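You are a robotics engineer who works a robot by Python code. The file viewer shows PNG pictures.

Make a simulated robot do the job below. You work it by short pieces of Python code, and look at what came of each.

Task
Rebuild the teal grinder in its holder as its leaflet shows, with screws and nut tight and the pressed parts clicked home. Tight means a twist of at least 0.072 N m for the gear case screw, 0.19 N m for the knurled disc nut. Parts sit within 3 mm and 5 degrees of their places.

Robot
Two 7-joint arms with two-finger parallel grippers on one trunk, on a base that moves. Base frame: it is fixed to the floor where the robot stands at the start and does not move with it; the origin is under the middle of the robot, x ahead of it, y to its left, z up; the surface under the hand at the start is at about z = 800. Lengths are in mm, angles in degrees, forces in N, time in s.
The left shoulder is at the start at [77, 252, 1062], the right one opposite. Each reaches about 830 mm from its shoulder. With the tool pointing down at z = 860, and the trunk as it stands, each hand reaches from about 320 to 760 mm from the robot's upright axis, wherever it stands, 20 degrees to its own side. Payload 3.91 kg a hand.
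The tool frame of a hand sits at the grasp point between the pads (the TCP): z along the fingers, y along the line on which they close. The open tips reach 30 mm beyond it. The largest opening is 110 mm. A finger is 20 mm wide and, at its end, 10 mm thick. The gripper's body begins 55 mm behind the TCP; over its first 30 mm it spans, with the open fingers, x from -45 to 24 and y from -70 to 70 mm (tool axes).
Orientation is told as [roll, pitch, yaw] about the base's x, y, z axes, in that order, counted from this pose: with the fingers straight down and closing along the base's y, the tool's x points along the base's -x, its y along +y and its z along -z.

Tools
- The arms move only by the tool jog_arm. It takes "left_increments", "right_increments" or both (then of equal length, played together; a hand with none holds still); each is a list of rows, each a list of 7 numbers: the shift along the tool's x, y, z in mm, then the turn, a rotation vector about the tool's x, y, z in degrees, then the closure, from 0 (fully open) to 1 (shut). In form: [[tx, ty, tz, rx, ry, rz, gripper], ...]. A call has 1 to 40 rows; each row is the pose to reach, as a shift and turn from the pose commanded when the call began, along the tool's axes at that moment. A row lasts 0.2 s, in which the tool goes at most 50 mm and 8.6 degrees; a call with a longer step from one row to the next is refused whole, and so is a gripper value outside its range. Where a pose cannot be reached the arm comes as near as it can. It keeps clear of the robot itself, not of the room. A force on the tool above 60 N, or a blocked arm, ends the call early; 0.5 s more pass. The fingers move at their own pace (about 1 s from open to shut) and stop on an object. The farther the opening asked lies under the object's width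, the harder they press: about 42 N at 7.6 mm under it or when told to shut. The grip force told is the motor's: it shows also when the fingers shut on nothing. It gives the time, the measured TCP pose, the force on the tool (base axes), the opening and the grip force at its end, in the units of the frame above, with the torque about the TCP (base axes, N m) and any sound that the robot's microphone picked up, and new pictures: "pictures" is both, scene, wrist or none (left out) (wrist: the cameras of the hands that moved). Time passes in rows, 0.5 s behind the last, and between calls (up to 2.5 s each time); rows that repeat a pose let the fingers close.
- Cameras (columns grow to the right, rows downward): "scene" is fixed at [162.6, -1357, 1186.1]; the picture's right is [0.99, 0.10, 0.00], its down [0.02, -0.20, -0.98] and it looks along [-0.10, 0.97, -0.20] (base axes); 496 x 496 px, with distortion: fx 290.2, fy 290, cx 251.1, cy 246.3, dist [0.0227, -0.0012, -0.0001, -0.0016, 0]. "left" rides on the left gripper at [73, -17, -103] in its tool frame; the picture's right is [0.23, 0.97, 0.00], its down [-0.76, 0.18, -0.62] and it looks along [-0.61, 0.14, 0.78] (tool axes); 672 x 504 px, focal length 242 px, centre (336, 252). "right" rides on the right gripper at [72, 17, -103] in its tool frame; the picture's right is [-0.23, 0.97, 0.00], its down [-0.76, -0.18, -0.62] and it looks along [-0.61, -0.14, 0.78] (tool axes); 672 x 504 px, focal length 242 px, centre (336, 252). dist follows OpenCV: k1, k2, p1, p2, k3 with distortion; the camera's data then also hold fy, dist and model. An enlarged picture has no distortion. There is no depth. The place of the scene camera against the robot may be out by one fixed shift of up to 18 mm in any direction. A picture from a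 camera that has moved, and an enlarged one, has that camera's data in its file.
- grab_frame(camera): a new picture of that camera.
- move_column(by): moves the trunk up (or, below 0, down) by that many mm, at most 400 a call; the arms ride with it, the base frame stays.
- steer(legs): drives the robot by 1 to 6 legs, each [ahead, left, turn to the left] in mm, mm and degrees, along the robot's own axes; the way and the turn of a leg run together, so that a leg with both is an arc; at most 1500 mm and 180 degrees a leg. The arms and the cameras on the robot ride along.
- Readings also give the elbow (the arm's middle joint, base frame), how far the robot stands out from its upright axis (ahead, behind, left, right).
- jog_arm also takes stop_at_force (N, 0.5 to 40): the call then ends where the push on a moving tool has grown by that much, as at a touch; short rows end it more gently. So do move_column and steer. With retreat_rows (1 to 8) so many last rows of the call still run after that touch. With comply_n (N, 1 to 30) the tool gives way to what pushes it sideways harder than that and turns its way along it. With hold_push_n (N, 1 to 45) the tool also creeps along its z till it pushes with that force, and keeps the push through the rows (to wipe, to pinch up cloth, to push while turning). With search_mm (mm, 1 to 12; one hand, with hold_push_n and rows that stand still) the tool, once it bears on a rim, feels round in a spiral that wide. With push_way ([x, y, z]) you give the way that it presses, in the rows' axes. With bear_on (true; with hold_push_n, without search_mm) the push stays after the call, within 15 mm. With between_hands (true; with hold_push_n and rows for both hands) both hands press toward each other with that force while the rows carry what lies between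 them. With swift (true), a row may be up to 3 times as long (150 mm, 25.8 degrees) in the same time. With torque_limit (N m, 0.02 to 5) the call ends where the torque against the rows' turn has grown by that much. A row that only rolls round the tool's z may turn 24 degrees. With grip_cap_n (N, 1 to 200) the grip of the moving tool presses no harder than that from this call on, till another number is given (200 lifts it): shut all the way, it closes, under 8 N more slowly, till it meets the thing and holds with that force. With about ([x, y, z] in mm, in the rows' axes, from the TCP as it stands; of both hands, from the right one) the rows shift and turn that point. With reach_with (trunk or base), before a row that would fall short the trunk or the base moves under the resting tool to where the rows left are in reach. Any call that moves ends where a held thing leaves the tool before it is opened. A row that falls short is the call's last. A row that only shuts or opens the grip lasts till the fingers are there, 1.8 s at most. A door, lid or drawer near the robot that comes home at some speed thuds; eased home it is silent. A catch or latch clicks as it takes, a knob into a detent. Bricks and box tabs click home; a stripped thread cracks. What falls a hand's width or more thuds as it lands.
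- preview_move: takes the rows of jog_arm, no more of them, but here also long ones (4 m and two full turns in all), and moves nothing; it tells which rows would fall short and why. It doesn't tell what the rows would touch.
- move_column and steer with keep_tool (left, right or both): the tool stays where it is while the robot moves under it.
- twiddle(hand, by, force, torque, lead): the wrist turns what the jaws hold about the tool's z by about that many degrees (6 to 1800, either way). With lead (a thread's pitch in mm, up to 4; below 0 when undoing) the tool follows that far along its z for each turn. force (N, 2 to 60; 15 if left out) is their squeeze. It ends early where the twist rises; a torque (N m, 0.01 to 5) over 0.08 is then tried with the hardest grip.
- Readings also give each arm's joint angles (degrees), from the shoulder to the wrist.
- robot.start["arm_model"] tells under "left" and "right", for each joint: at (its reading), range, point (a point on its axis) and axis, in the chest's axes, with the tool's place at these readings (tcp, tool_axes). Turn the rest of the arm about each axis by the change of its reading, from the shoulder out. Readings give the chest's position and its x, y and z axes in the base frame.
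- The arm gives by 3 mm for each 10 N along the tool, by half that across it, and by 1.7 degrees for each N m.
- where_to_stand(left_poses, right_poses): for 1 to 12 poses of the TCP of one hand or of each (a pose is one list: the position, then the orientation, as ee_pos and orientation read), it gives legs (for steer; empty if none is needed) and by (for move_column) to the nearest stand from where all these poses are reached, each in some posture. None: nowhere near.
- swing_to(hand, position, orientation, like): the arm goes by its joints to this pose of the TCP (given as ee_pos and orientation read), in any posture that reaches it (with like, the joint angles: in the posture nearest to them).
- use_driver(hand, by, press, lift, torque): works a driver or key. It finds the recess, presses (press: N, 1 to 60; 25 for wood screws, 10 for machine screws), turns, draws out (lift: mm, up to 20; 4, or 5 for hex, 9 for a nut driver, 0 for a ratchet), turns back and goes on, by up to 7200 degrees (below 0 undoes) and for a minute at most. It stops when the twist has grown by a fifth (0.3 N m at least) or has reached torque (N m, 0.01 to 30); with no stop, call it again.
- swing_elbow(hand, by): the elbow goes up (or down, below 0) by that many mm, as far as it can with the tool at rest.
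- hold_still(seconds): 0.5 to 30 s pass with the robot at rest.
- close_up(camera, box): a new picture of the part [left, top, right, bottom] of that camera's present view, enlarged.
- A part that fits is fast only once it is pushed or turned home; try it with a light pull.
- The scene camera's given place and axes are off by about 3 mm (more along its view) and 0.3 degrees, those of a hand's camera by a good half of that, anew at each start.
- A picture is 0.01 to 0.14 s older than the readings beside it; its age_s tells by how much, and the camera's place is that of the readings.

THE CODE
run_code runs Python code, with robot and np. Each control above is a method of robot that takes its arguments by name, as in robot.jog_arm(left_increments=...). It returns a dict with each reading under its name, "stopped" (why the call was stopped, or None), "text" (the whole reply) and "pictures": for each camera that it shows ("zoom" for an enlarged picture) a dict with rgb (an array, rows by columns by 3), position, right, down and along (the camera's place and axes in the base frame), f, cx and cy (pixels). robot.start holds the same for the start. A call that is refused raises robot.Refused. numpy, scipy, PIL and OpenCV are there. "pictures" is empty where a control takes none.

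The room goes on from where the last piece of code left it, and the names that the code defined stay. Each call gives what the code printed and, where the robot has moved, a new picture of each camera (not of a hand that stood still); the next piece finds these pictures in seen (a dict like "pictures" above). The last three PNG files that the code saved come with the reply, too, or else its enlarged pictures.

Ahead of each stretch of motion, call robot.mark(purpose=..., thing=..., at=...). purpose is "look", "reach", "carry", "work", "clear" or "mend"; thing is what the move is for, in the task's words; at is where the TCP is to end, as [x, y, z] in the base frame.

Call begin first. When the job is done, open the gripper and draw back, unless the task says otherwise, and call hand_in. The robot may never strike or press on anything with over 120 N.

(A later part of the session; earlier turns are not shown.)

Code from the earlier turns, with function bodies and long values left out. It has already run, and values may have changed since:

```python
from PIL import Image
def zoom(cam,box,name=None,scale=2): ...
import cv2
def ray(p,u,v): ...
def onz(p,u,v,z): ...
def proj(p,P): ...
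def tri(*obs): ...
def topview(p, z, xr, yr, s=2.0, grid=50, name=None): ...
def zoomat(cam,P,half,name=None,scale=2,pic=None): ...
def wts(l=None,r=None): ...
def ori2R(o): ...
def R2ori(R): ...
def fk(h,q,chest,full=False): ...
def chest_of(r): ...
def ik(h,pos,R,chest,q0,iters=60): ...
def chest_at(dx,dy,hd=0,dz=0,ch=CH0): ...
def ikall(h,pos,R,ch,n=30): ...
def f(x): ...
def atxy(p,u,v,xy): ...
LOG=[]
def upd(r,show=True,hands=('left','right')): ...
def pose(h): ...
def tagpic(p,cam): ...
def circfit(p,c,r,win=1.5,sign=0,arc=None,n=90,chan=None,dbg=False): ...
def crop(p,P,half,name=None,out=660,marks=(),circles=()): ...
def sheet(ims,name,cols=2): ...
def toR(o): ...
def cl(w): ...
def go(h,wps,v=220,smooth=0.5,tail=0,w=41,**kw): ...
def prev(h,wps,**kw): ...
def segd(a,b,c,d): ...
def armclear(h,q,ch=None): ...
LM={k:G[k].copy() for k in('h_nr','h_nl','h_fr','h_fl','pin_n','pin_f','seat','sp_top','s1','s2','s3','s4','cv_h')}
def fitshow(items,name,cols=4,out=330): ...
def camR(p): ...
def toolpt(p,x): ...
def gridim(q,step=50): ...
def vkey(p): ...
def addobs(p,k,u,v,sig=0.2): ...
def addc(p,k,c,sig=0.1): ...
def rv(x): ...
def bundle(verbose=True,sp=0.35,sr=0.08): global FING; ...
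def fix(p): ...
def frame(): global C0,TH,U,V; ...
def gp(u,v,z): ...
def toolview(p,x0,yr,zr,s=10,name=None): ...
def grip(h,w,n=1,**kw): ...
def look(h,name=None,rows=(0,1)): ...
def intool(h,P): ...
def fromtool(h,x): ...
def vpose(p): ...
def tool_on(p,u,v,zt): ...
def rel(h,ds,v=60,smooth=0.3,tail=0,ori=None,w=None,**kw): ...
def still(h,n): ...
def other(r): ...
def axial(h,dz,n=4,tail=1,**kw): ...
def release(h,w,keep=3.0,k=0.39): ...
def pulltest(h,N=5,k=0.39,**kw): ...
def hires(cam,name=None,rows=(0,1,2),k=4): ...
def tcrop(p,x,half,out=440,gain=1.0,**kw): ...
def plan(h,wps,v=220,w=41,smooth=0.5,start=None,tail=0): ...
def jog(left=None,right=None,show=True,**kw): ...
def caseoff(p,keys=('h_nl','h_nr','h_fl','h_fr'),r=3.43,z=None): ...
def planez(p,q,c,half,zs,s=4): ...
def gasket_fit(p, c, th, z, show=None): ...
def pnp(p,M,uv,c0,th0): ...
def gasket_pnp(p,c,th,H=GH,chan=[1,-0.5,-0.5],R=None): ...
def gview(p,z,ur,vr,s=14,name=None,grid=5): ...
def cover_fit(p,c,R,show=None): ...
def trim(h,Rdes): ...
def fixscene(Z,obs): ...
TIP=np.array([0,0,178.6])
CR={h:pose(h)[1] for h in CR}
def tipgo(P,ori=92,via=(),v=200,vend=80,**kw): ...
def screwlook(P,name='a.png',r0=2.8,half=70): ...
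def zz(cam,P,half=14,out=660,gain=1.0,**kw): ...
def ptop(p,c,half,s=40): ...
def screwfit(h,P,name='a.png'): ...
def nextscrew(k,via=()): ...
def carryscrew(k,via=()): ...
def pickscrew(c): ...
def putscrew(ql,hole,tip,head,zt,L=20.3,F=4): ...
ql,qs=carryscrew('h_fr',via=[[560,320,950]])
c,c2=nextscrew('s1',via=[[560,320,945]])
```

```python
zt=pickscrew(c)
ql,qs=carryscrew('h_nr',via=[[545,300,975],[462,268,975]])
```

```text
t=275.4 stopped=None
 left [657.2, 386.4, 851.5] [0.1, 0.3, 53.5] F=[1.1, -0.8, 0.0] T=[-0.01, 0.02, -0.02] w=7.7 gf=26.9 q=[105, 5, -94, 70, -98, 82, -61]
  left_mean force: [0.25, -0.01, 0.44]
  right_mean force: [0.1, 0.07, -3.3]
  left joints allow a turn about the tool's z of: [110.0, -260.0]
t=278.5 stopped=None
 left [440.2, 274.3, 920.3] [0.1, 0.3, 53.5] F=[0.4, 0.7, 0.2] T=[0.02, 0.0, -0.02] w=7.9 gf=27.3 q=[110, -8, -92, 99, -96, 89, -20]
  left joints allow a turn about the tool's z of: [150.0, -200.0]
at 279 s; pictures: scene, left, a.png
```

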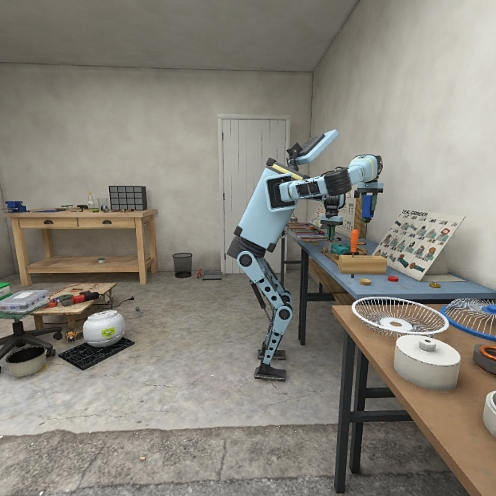

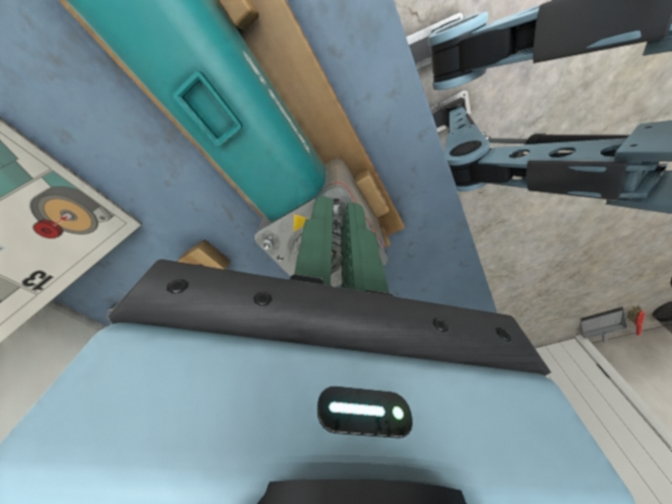

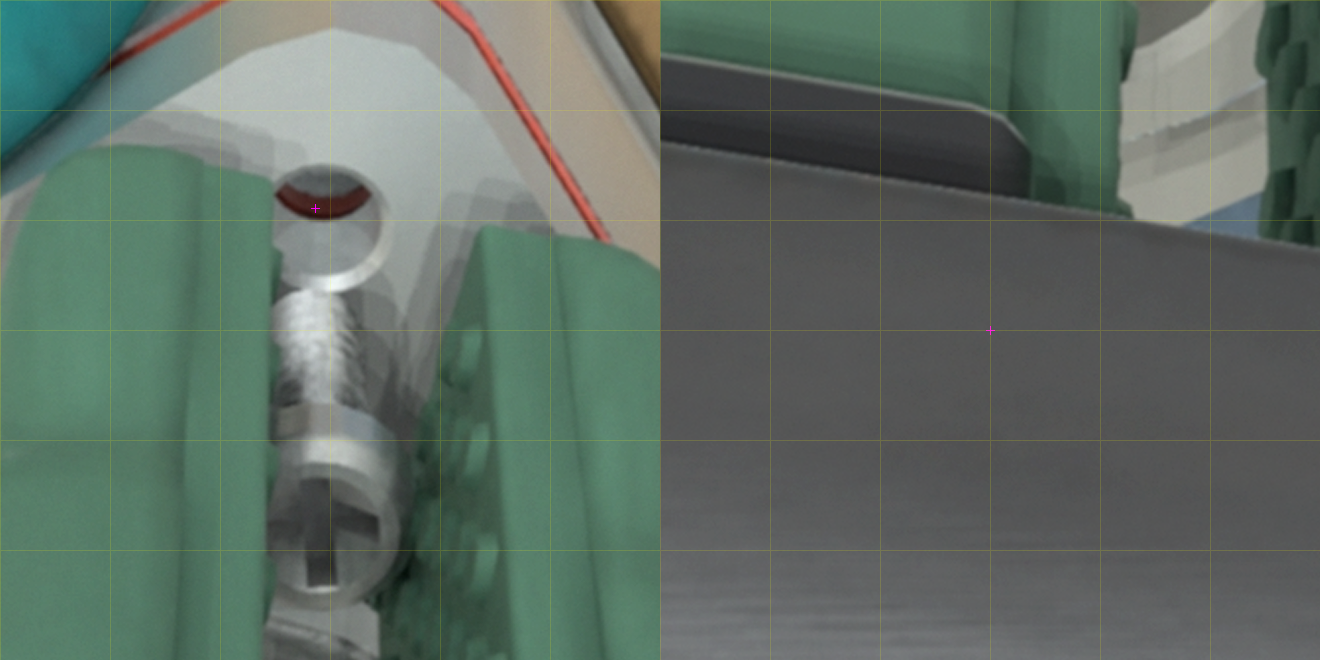

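```python
hw=putscrew(ql,(324,228),(315,322),(321,533),26.5)
```

```text
hole [440.97 275.72 870.2 ] tip [442.83 278.84 873.47] head [442.59 278.94 893.77]
t=280.7 stopped=None
 left [438.8, 271.3, 902.4] [0.1, 0.3, 53.5] F=[-1.3, 0.5, 0.6] T=[0.05, -0.03, 0.0] w=7.9 gf=27.0 q=[108, -8, -94, 98, -97, 88, -20]
  left joints allow a turn about the tool's z of: [150.0, -200.0]
[]
head now [441.19 275.94 875.87]
at 281 s; pictures: scene, left, a.png
```

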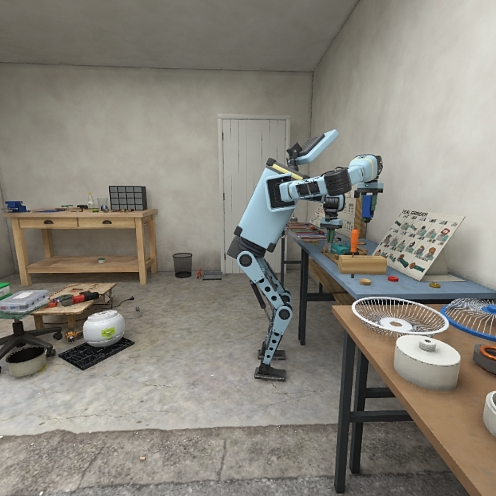

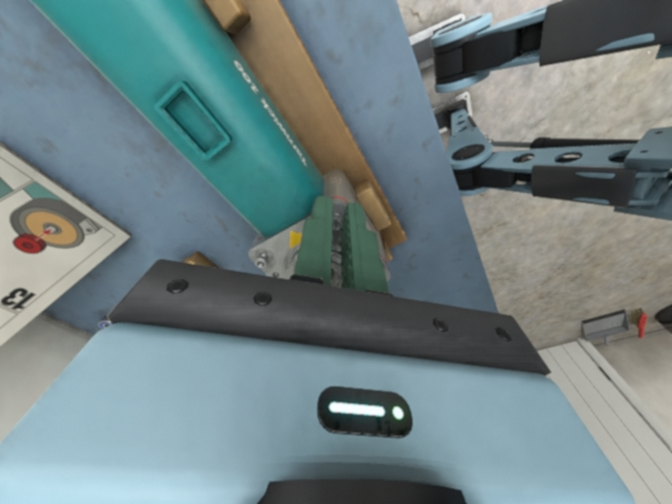

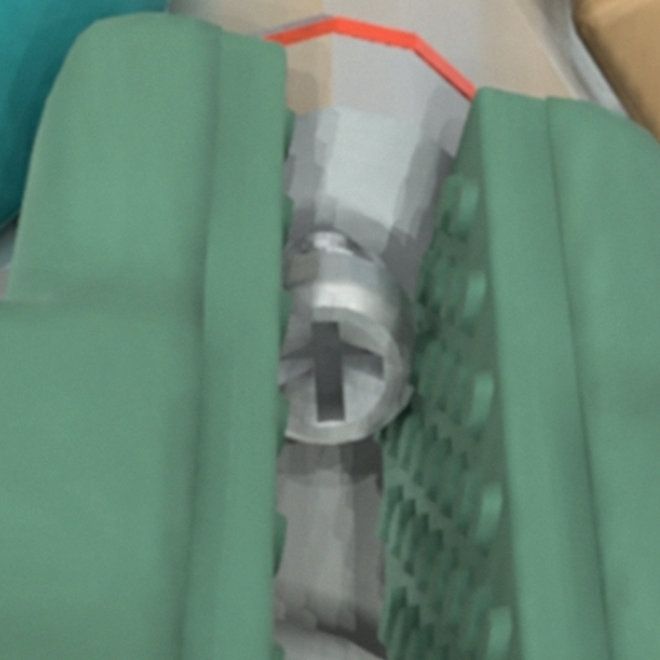

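```python
robot.mark(purpose='clear',thing='gear case screw',at=[500,555,985])
r=jog(left=[[0,0,0,0,0,0,cl(15)]],show=False,grip_cap_n=200);other(r)
p,_=pose('left')
go('left',[(p+[0,0,25],None,15,90),(p+[0,0,75],None,20),([470,400,985],20,30),([500,555,985],-28,42)])
L31=look('left','L31',rows=(0,1));R16=look('right','R16',rows=(0,1))
HK=('h_fr','h_nl','h_nr','h_fl')
ims=[]
QQ={}
for cam in('left','right'):
    for k in HK:
        q=zz(cam,np.r_[LM[k][:2]+[0.6,0.5],877],10,out=330,gain=1.2);gridim(q,55);QQ[cam,k]=q;ims.append(q)
sheet(ims,'a.png',4)
```

```text
[]
t=285.0 stopped=None
 left [500.3, 554.5, 986.5] [-0.1, 0.0, -28.1] F=[-0.8, -0.2, -0.4] T=[0.02, 0.03, 0.04] w=41.8 gf=0.1 q=[112, 43, -82, 127, -88, 96, -124]
  left joints allow a turn about the tool's z of: [40.0, -290.0]
at 285 s; pictures: scene, left, a.png
```

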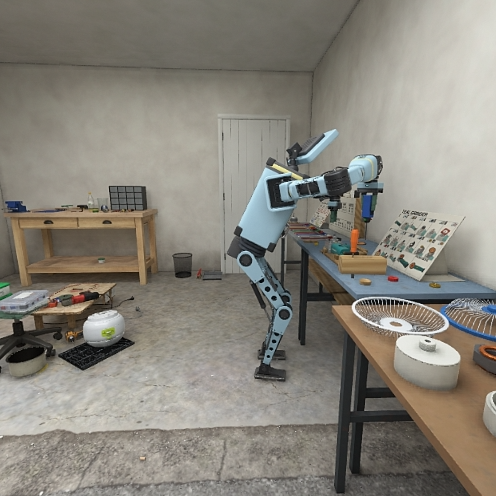

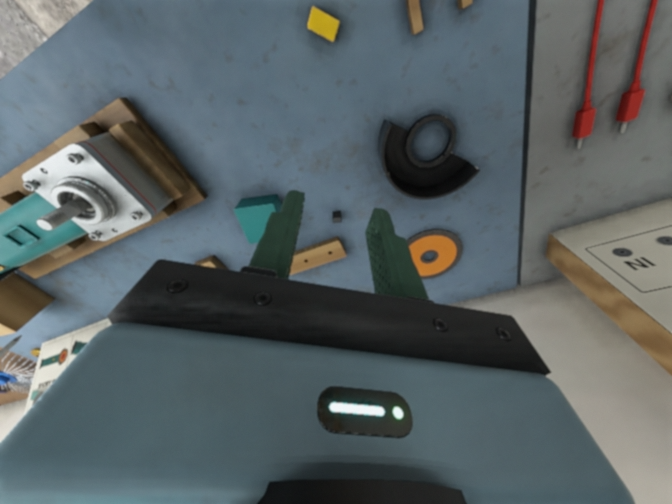

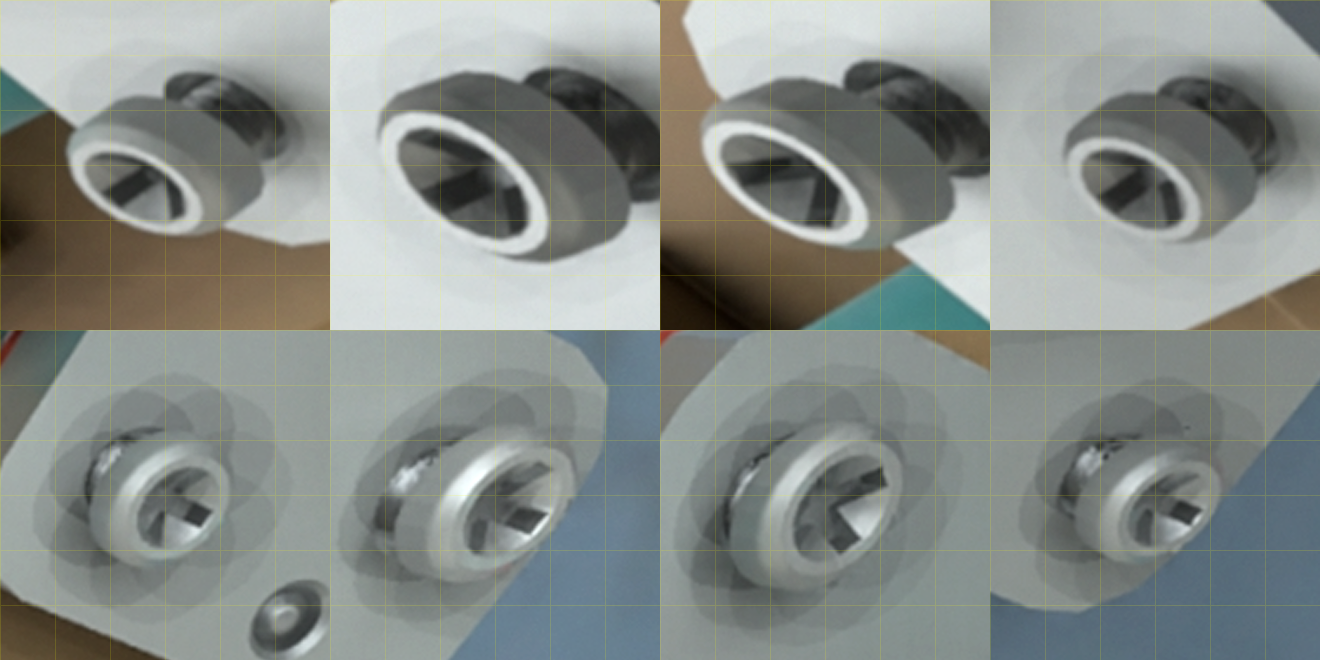

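```python
HD={}
for k,a,b in(('h_fr',(136,188),(180,508-330)),('h_nl',(463-330,183),(511-330,508-330)),('h_nr',(786-660,182),(843-660,507-330)),('h_fl',(1133-990,189),(1166-990,509-330))):
    HD[k],e=tri((QQ['left',k],*a),(QQ['right',k],*b));print(k,HD[k],e,(HD[k]-LM[k]).round(2))
robot.mark(purpose='reach',thing='gear case screw',at=(HD['h_fr']+[0,0,176]).tolist())
s=HD['h_fr'].copy()
tipgo(s+[0,0,8],ori=40,via=[[530,240,925],s+[0,0,35]],vend=60)
tw=fromtool('right',TIP);print(tw)
qr=zz('right',s,9,gain=1.3,marks=[s,[tw[0],tw[1],s[2]]]);gridim(qr,110);ql=zz('left',s+[0,0,4],12,marks=[s,tw]);sheet([qr,ql],'a.png')
```

```text
h_fr [502.4  283.9  879.57] [0.1, 0.1] [ 0.76  0.61 18.83]
h_nl [432.2  336.04 879.18] [0.16, 0.16] [ 0.99  0.52 18.46]
h_nr [441.15 274.89 879.35] [0.21, 0.21] [ 0.83  0.72 18.62]
h_fl [493.53 344.98 879.26] [0.08, 0.08] [ 1.01  0.35 18.53]
t=287.3 stopped=None
 right [501.1, 284.6, 1065.3] [0.0, -0.1, 40.1] F=[0.4, -0.4, -3.3] T=[0.0, -0.01, -0.01] w=41.8 gf=42.1 q=[125, 35, -81, 121, 104, -98, 48]
  right joints allow a turn about the tool's z of: [130.0, -220.0]
[501.33843797 284.80078341 886.70027202]
at 287 s; pictures: scene, right, a.png
```

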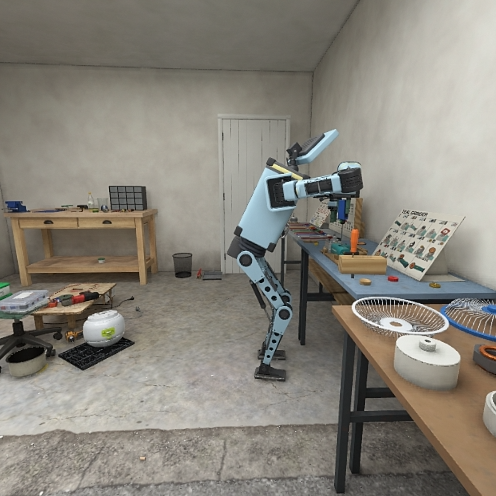

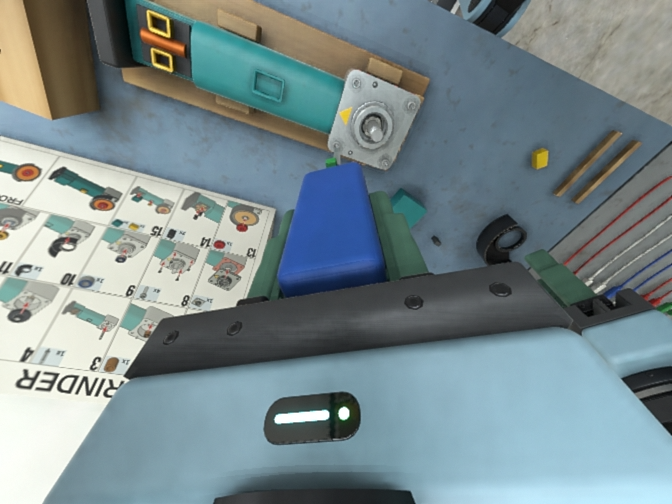

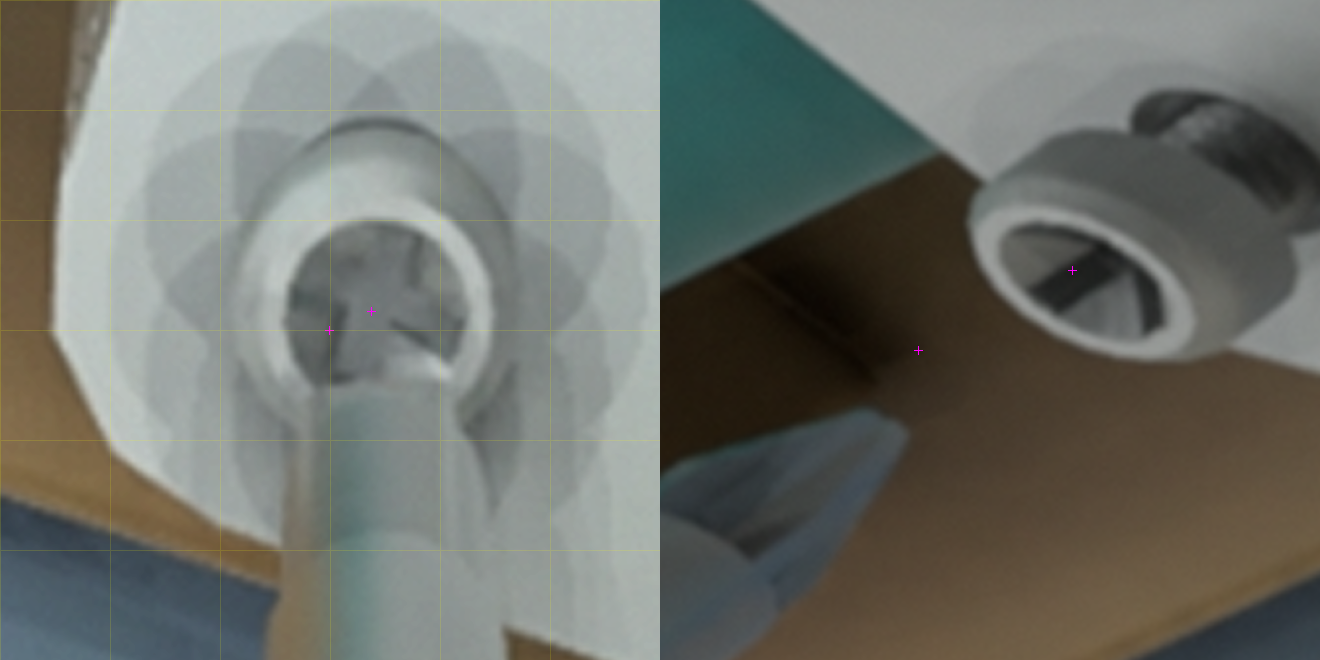

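```python
def tipoff(qr,ql,hr,hl,tr,tl,z):
    Hr=onz(qr,*hr,z);Hl=onz(ql,*hl,z);q2=dict(ql);q2['position']=ql['position']+Hr-Hl
    T,e=tri((qr,*tr),(q2,*tl));print('head',Hr.round(2),'tip',T,e,'tip-head',(T-Hr).round(2),'tip in tool',intool('right',T).round(2));return Hr,T
tipoff(qr,ql,(377,315),(1082-660,285),(386,385),(892-660,420),879.4);
qr2=zz('right',tw,12,gain=1.0);sheet([qr2],'a.png',1)
```

```text
head [501.39 285.02 879.4 ] tip [501.1  285.07 888.42] [0.18, 0.18] tip-head [-0.29  0.05  9.02] tip in tool [1.0000e-02 3.6000e-01 1.7688e+02]
at 287 s; pictures: a.png
```

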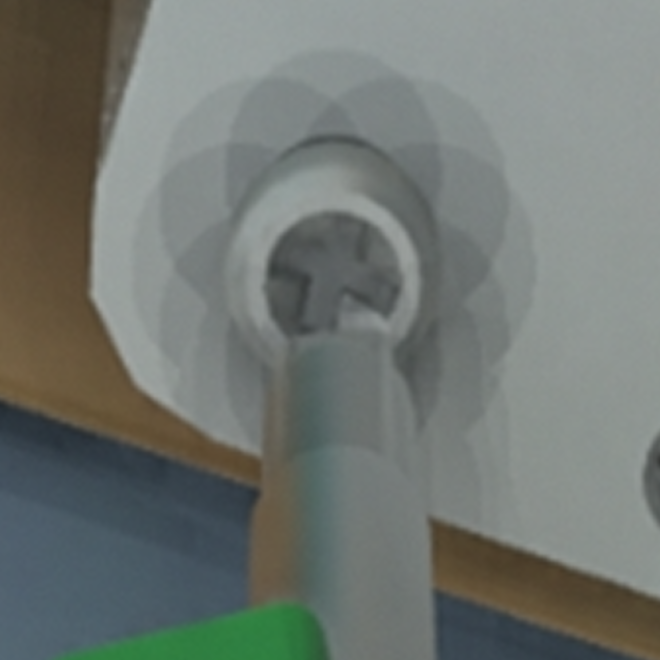

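```python
robot.mark(purpose='work',thing='gear case screw',at=[501.1,284.6,1049])
r=upd(robot.use_driver(hand='right',by=3600,press=12,lift=6,torque=0.12),hands=('right',));other(r)
CR['right']=pose('right')[1];tw=fromtool('right',TIP);print(tw)
sheet([zz('right',s-[0,0,4],9,gain=1.2),zz('left',s-[0,0,2],12)],'a.png')
```

```text
t=318.5 stopped=the bit climbs out: the screw is home, or wants a harder push
 right [502.9, 283.8, 1048.6] [0.2, -0.1, 40.2] F=[0.3, 0.2, -6.2] T=[0.03, 0.01, 0.09] w=41.8 gf=41.3 q=[122, 35, -82, 122, 102, -97, 48]
  turned: 0.0
['turned: 0.0', 'stopped: the bit climbs out: the screw is home, or wants a harder push']
[502.73568781 284.47737165 870.00136011]
at 319 s; pictures: scene, right, a.png
```

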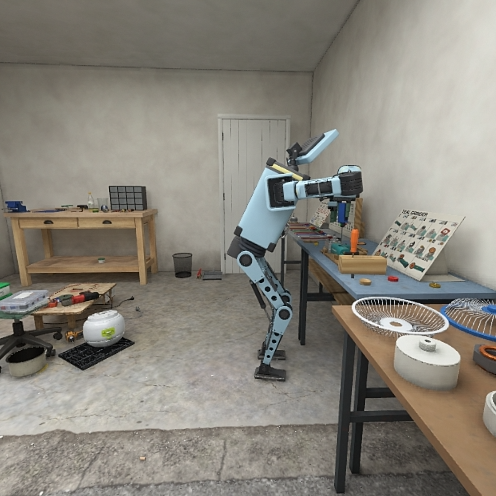

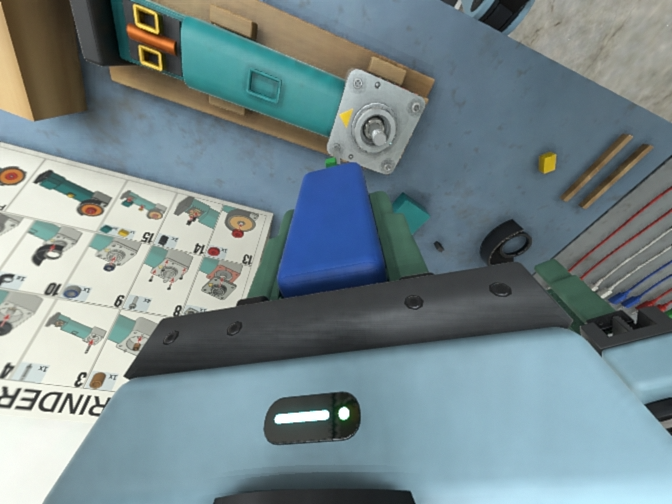

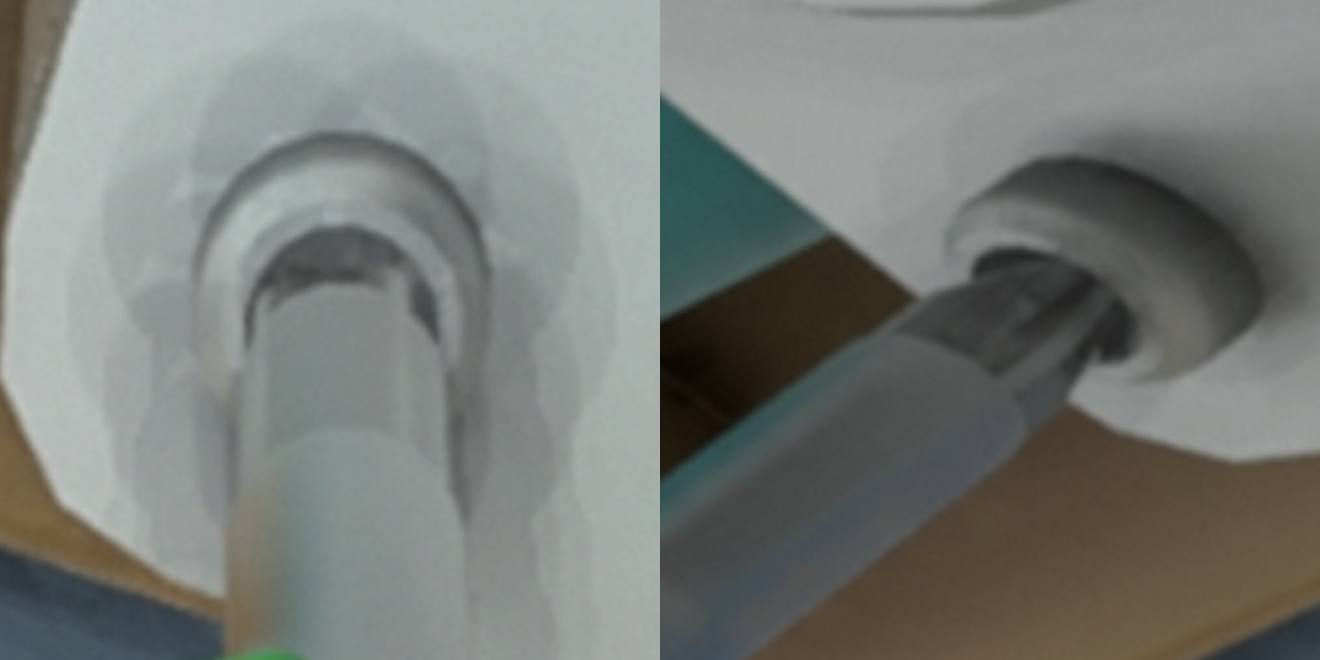

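```python
r=upd(robot.hold_still(seconds=1.0),hands=('right',));other(r)
```

```text
t=319.5 stopped=None
 right [503.0, 283.8, 1048.8] [0.2, -0.1, 40.2] F=[0.7, -0.2, -5.6] T=[0.01, -0.02, 0.02] w=41.8 gf=42.3 q=[122, 35, -82, 122, 102, -98, 48]
  left_mean force: [0.01, 0.02, 0.03]
  right_mean force: [0.03, 0.24, -6.1]
[]
at 320 s; pictures: scene
```

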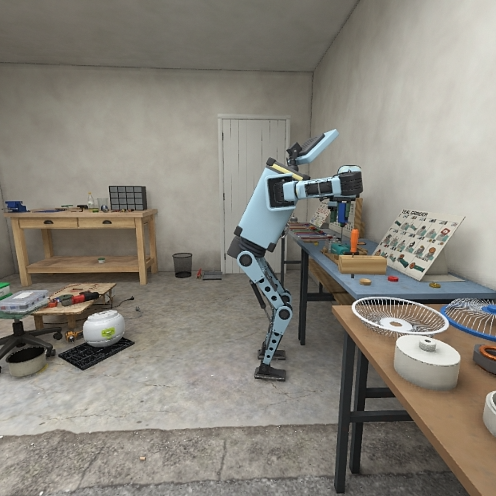

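```python
r=axial('right',5.5,n=2,tail=1)
for i in range(2):
    r=jog(right=still('right',1));other(r)
sheet([zz('right',s-[0,0,4],9,gain=1.2),zz('left',s-[0,0,2],12)],'a.png')
```

```text
t=320.2 stopped=None
 right [502.8, 284.0, 1048.5] [0.1, -0.1, 40.2] F=[0.9, -0.7, 9.4] T=[-0.08, 0.06, 0.15] w=41.8 gf=41.9 q=[122, 35, -82, 122, 102, -98, 48]
  right joints allow a turn about the tool's z of: [130.0, -220.0]
[]
t=320.9 stopped=None
 right [502.8, 284.0, 1049.1] [0.1, 0.1, 40.4] F=[-0.9, -1.6, 8.4] T=[-0.22, 0.24, 0.03] w=42.2 gf=41.5 q=[122, 35, -81, 122, 102, -98, 48]
  left_mean force: [-0.28, -0.25, -0.39]
  right_mean force: [0.18, -0.4, 10.09]
  right joints allow a turn about the tool's z of: [130.0, -220.0]
[]
t=321.7 stopped=None
 right [503.0, 283.8, 1046.7] [0.1, -0.2, 40.3] F=[0.2, -0.3, 7.8] T=[0.14, 0.03, 0.06] w=42.2 gf=41.7 q=[122, 35, -82, 122, 102, -97, 48]
  left_mean force: [0.09, -0.66, 0.12]
  right_mean force: [0.08, -0.18, 8.74]
  right joints allow a turn about the tool's z of: [130.0, -220.0]
[]
at 324 s; pictures: scene, a.png
```

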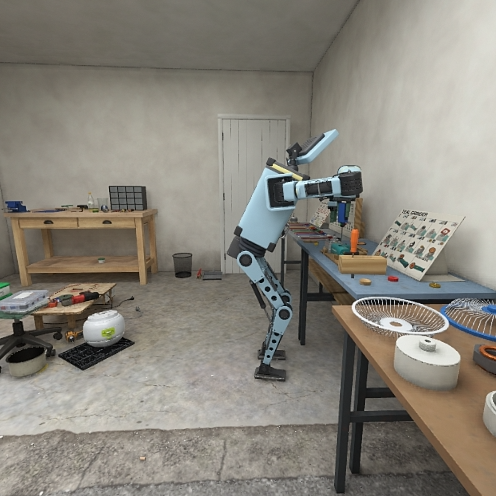

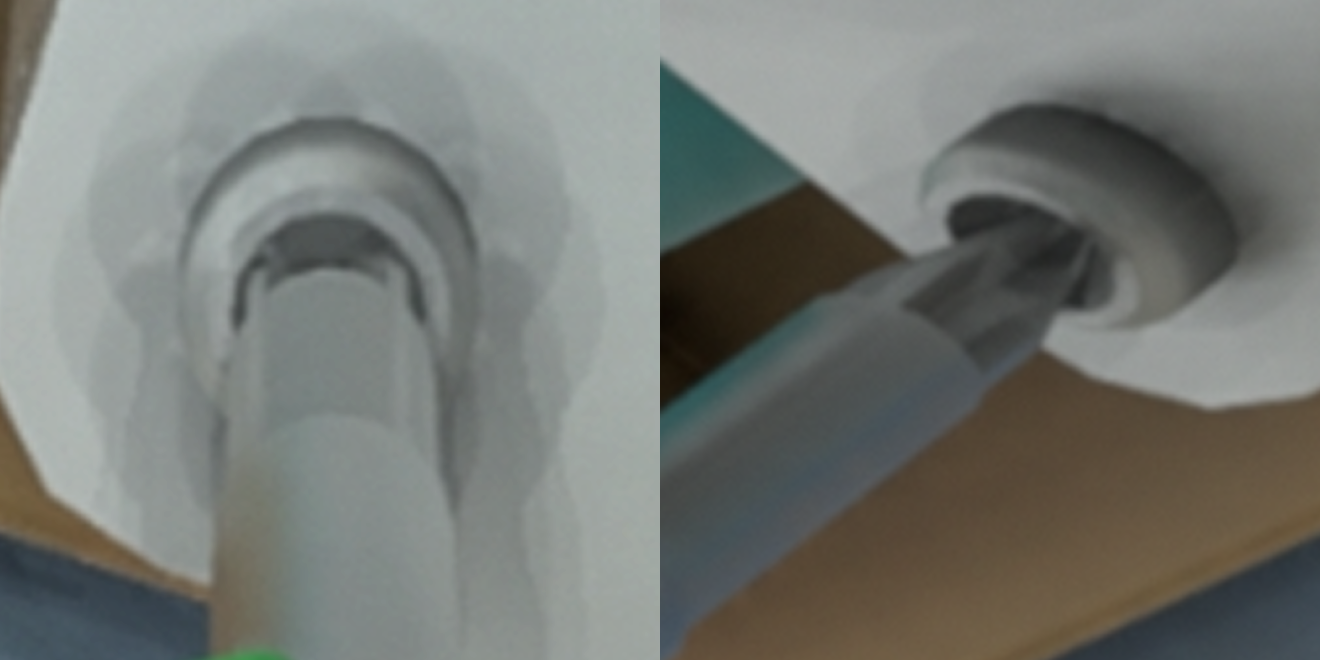

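```python
def toscrew(k,prev=None,lift=12):
    s=HD[k].copy();tw=fromtool('right',TIP)
    robot.mark(purpose='reach',thing='gear case screw',at=(s+[0,0,176]).tolist())
    via=[tw+[0,0,lift+10]]+([] if prev is None else prev)+[s+[0,0,32]]
    tipgo(s+[0,0,7],ori=40,via=via,vend=60,v=160)
    tw=fromtool('right',TIP);print(tw)
    qr=zz('right',s,9,gain=1.3,marks=[s,[tw[0],tw[1],s[2]]]);gridim(qr,110);ql=zz('left',s+[0,0,4],12,marks=[s,tw]);gridim(ql,110);sheet([qr,ql],'a.png');return qr,ql
TIP=np.array([0,0.3,177.5])
qr,ql=toscrew('h_nl',prev=[[500,286,935],[436,332,935]])
sheet([zz('left',HD['h_fr']-[0,0,5],9,out=440,gain=1.2),zz('right',HD['h_fr']-[0,0,5],9,out=440,gain=1.2)],'b.png')
```

```text
t=327.6 stopped=None
 right [433.3, 334.7, 1062.5] [0.1, -0.1, 40.3] F=[0.8, -0.7, -2.4] T=[0.02, -0.01, -0.01] w=42.2 gf=41.5 q=[125, 25, -80, 128, 106, -95, 65]
  right joints allow a turn about the tool's z of: [130.0, -240.0]
[433.14186099 335.36544344 885.00106429]
at 328 s; pictures: scene, right, a.png, b.png
```

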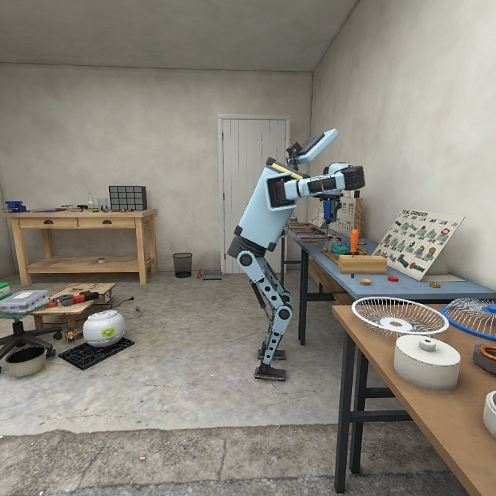

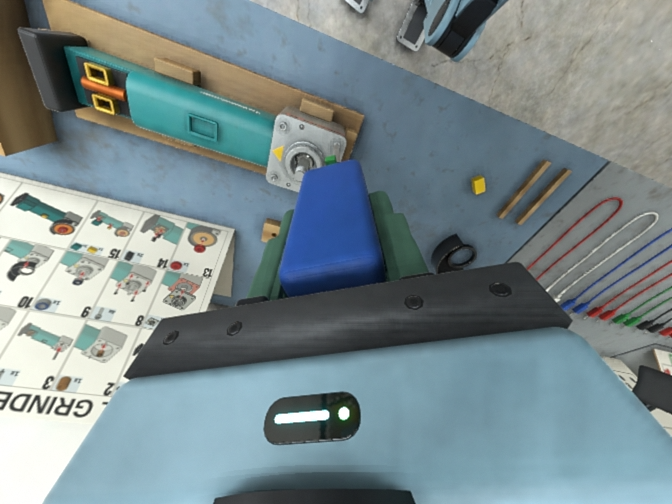

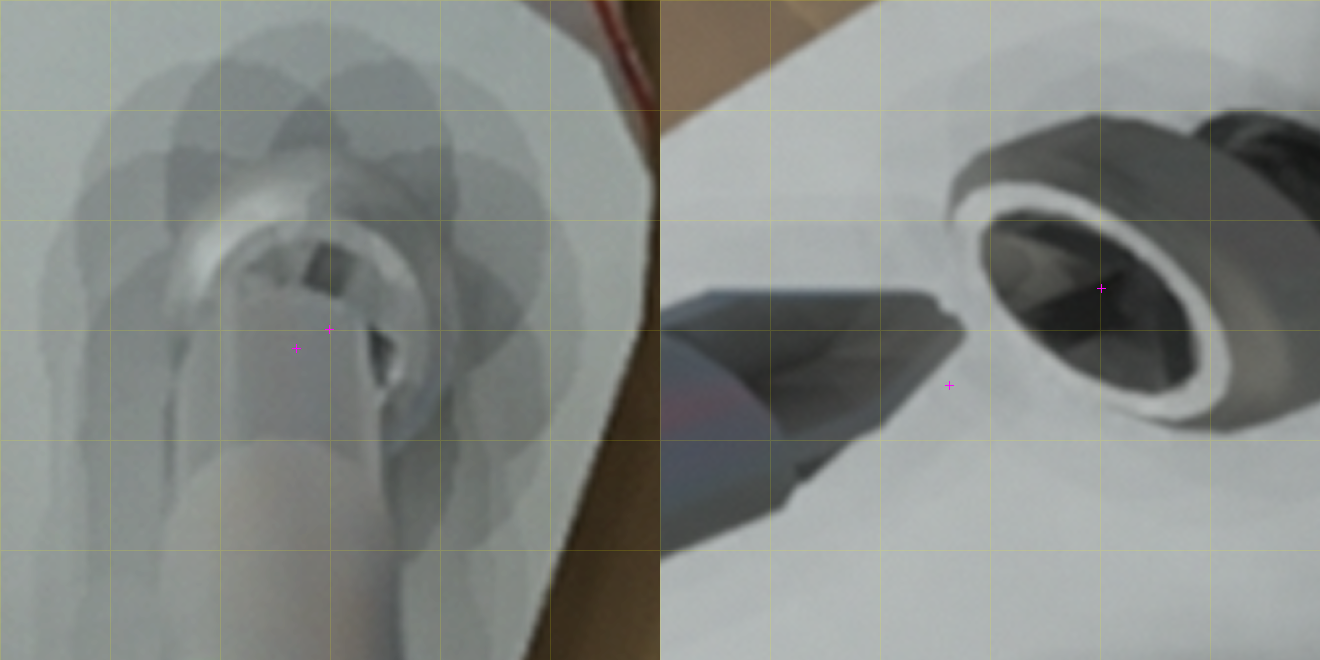

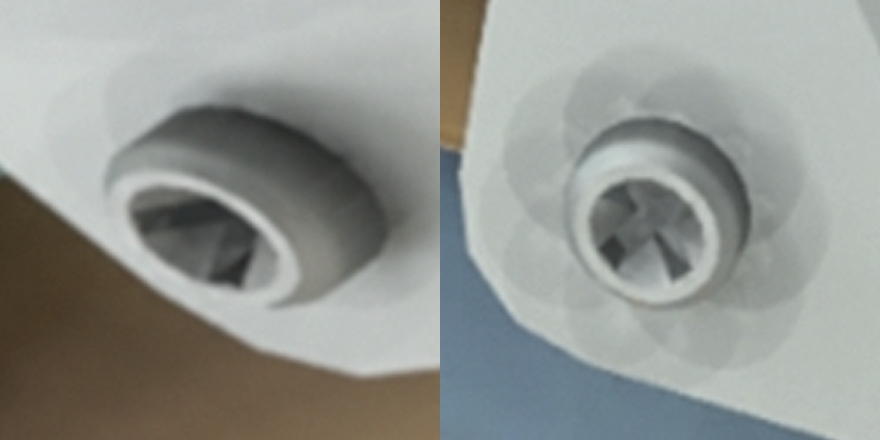

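```python
s=HD['h_nl'].copy();tw=fromtool('right',TIP);print(tw,s,pose('right'))
qr=zz('right',s,9,gain=1.3,marks=[s,[tw[0],tw[1],s[2]]]);gridim(qr,110);ql=zz('left',s+[0,0,4],12,marks=[s,tw]);gridim(ql,110);sheet([qr,ql],'a.png')
```

```text
[433.14186099 335.36544344 885.00106429] [432.2  336.04 879.18] (array([ 433.3,  334.7, 1062.5]), array([[-7.62667168e-01, -6.46791118e-01,  2.02244093e-04],
       [-6.46788794e-01,  7.62665198e-01,  2.45996550e-03],
       [-1.74532837e-03,  1.74532571e-03, -9.99996954e-01]]))
at 328 s; pictures: a.png
```

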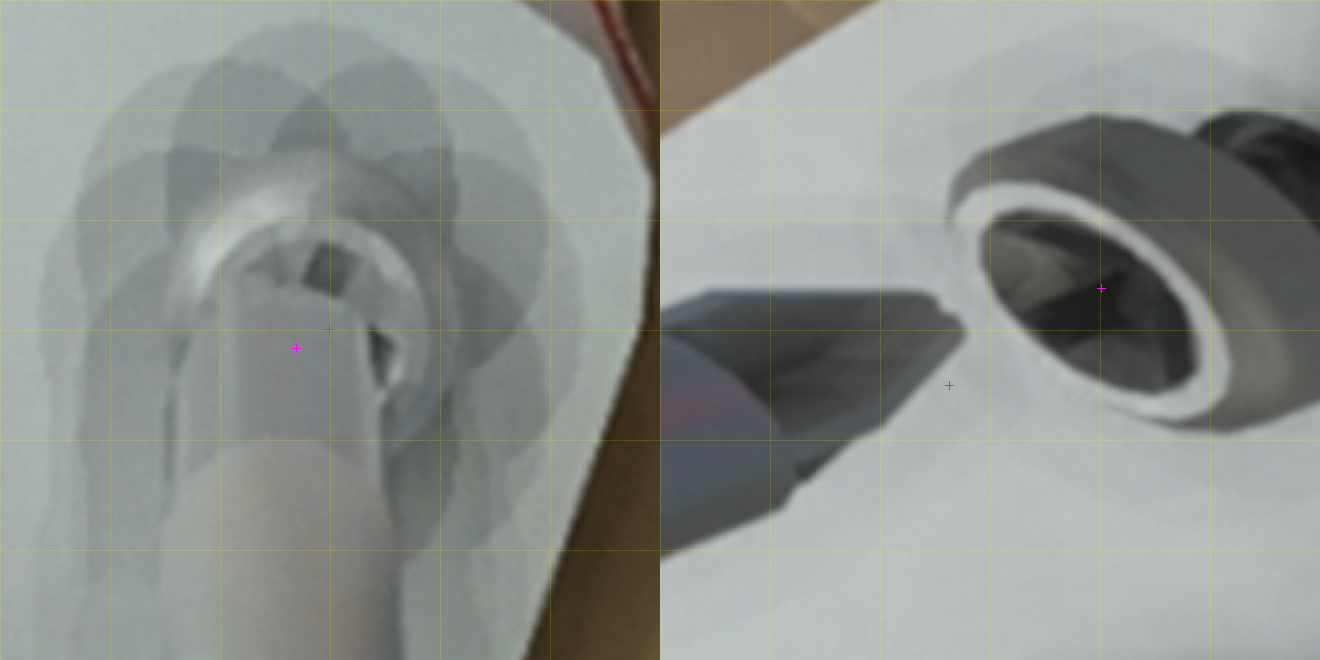

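```python
for tr in [(278,290),(278,320)]:
    Hr,T=tipoff(qr,ql,(318,322),(430,300),tr,(292,315),879.3)
print(onz(ql,430,300,879.3), ql['position'], qr['position'])
```

```text
head [432.13 335.59 879.3 ] tip [431.31 333.77 881.74] [0.01, 0.01] tip-head [-0.82 -1.82  2.44] tip in tool [  2.43   0.26 180.76]
head [432.13 335.59 879.3 ] tip [431.62 334.15 882.19] [0.33, 0.33] tip-head [-0.51 -1.44  2.89] tip in tool [  1.95   0.35 180.31]
[432.39786914 335.49954548 879.3       ] [ 425.77434166  573.52741062 1090.91954196] [ 365.12298821  298.60932457 1166.19825903]
at 328 s; pictures: none, as the robot has not moved
```

```python
robot.mark(purpose='work',thing='gear case screw',at=[434,336.3,1053])
rel('right',[[0.7,1.6,1.5]],v=20,tail=1)
r=upd(robot.use_driver(hand='right',by=3600,press=12,lift=6,torque=0.12),hands=('right',));other(r);CR['right']=pose('right')[1]
s=HD['h_nl'].copy();s[2]=874.5
qr=zz('right',s,9,gain=1.3,marks=[s]);gridim(qr,110);ql=zz('left',s+[0,0,2],12,marks=[s]);gridim(ql,110);sheet([qr,ql],'a.png')
```

```text
t=328.4 stopped=None
 right [433.8, 337.4, 1062.7] [0.1, 0.0, 40.2] F=[0.9, 0.5, -3.2] T=[-0.01, -0.03, 0.02] w=42.2 gf=42.5 q=[126, 25, -80, 128, 106, -95, 65]
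  right joints allow a turn about the tool's z of: [130.0, -240.0]
t=379.3 stopped=the bit has left its recess
 right [436.3, 342.5, 1044.9] [-0.2, -0.1, 40.8] F=[-0.2, 0.5, -7.3] T=[0.07, 0.03, 0.01] w=43.2 gf=42.3 q=[123, 24, -81, 128, 103, -95, 65]
  turned: 0.0
['turned: 0.0', 'stopped: the bit has left its recess']
at 379 s; pictures: scene, right, a.png
```

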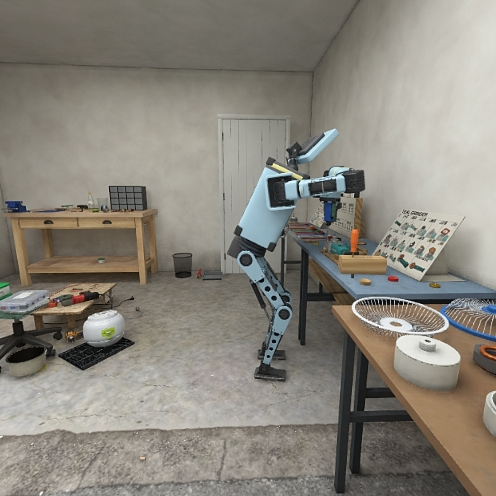

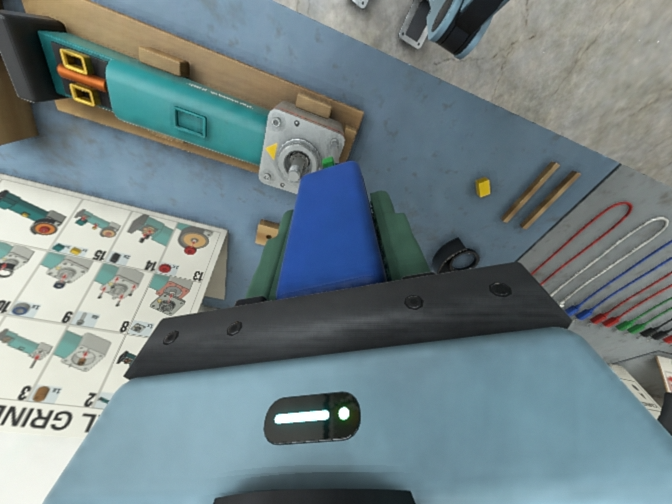

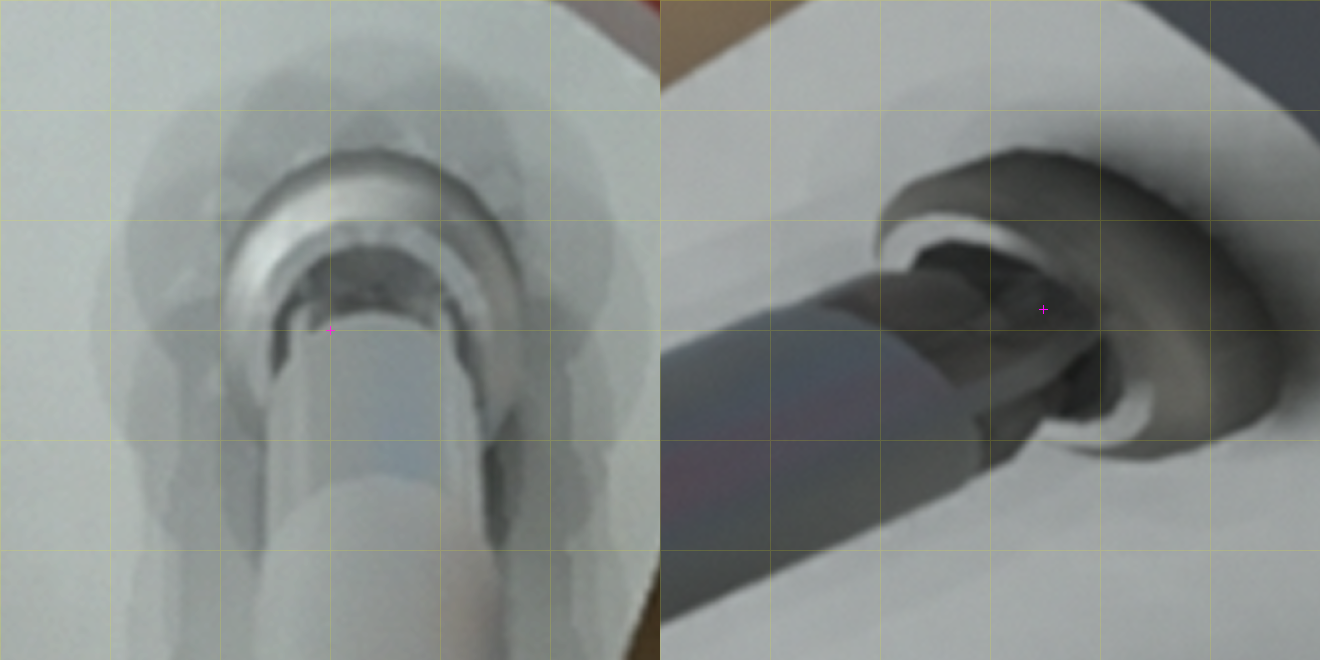

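```python
pl=look('left',rows=(0,1,2));pr=look('right',rows=(0,1))
Image.fromarray(cv2.resize(pl['rgb'],(1344,1008),interpolation=cv2.INTER_AREA)).save('a.png')
q=crop(pr,fromtool('right',[0,0,60]),420,out=900);Image.fromarray(q['im']).save('b.png')
r=upd(robot.hold_still(seconds=0.5),hands=('right',))
print(LOG[-2])
```

```text
t=379.8 stopped=None
 right [436.4, 342.5, 1045.0] [-0.2, -0.1, 40.8] F=[-0.3, 0.2, -6.7] T=[0.0, 0.04, 0.04] w=43.2 gf=42.5 q=[123, 24, -81, 128, 103, -95, 65]
  left_mean force: [0.04, 0.3, -0.39]
  right_mean force: [-0.4, 0.45, -6.49]
time: 379.3
left_ee_pos: [499.9, 554.0, 986.6]
left_orientation: [-0.1, 0.0, -27.9]
left_contact_force: [-0.9, 0.1, -0.7]
left_torque: [-0.01, 0.01, -0.02]
left_gripper_width: 41.8
left_gripper_force: 0.1
left_joint angles: [112.5, 43.0, -83.1, 127.3, -88.3, 95.2, -123.8]
left_elbow: [438.1, 859.6, 1145.9]
right_ee_pos: [436.3, 342.5, 1044.9]
right_orientation: [-0.2, -0.1, 40.8]
right_contact_force: [-0.2, 0.5, -7.3]
right_torque: [0.07, 0.03, 0.01]
right_gripper_width: 43.2
right_gripper_force: 42.3
right_joint angles: [122.8, 23.9, -81.4, 128.2, 102.7, -94.8, 64.6]
right_elbow: [488.2, 38.1, 1201.2]
trunk travel left (down, up): [-417.0, 97.0]
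robot x, y, heading: [114.4, 398.8, -0.1]
stands out: [439.0, 284.0, 524.0, 424.0]
chest position: [157.3, 398.5, 1164.7]
chest axes: [[0.9062, 0.0013, -0.4228], [-0.0014, 1.0, 0.0], [0.4228, 0.0006, 0.9062]]
turned: 0.0
stopped: the bit has left its recess
at 380 s; pictures: scene, a.png, b.png
```

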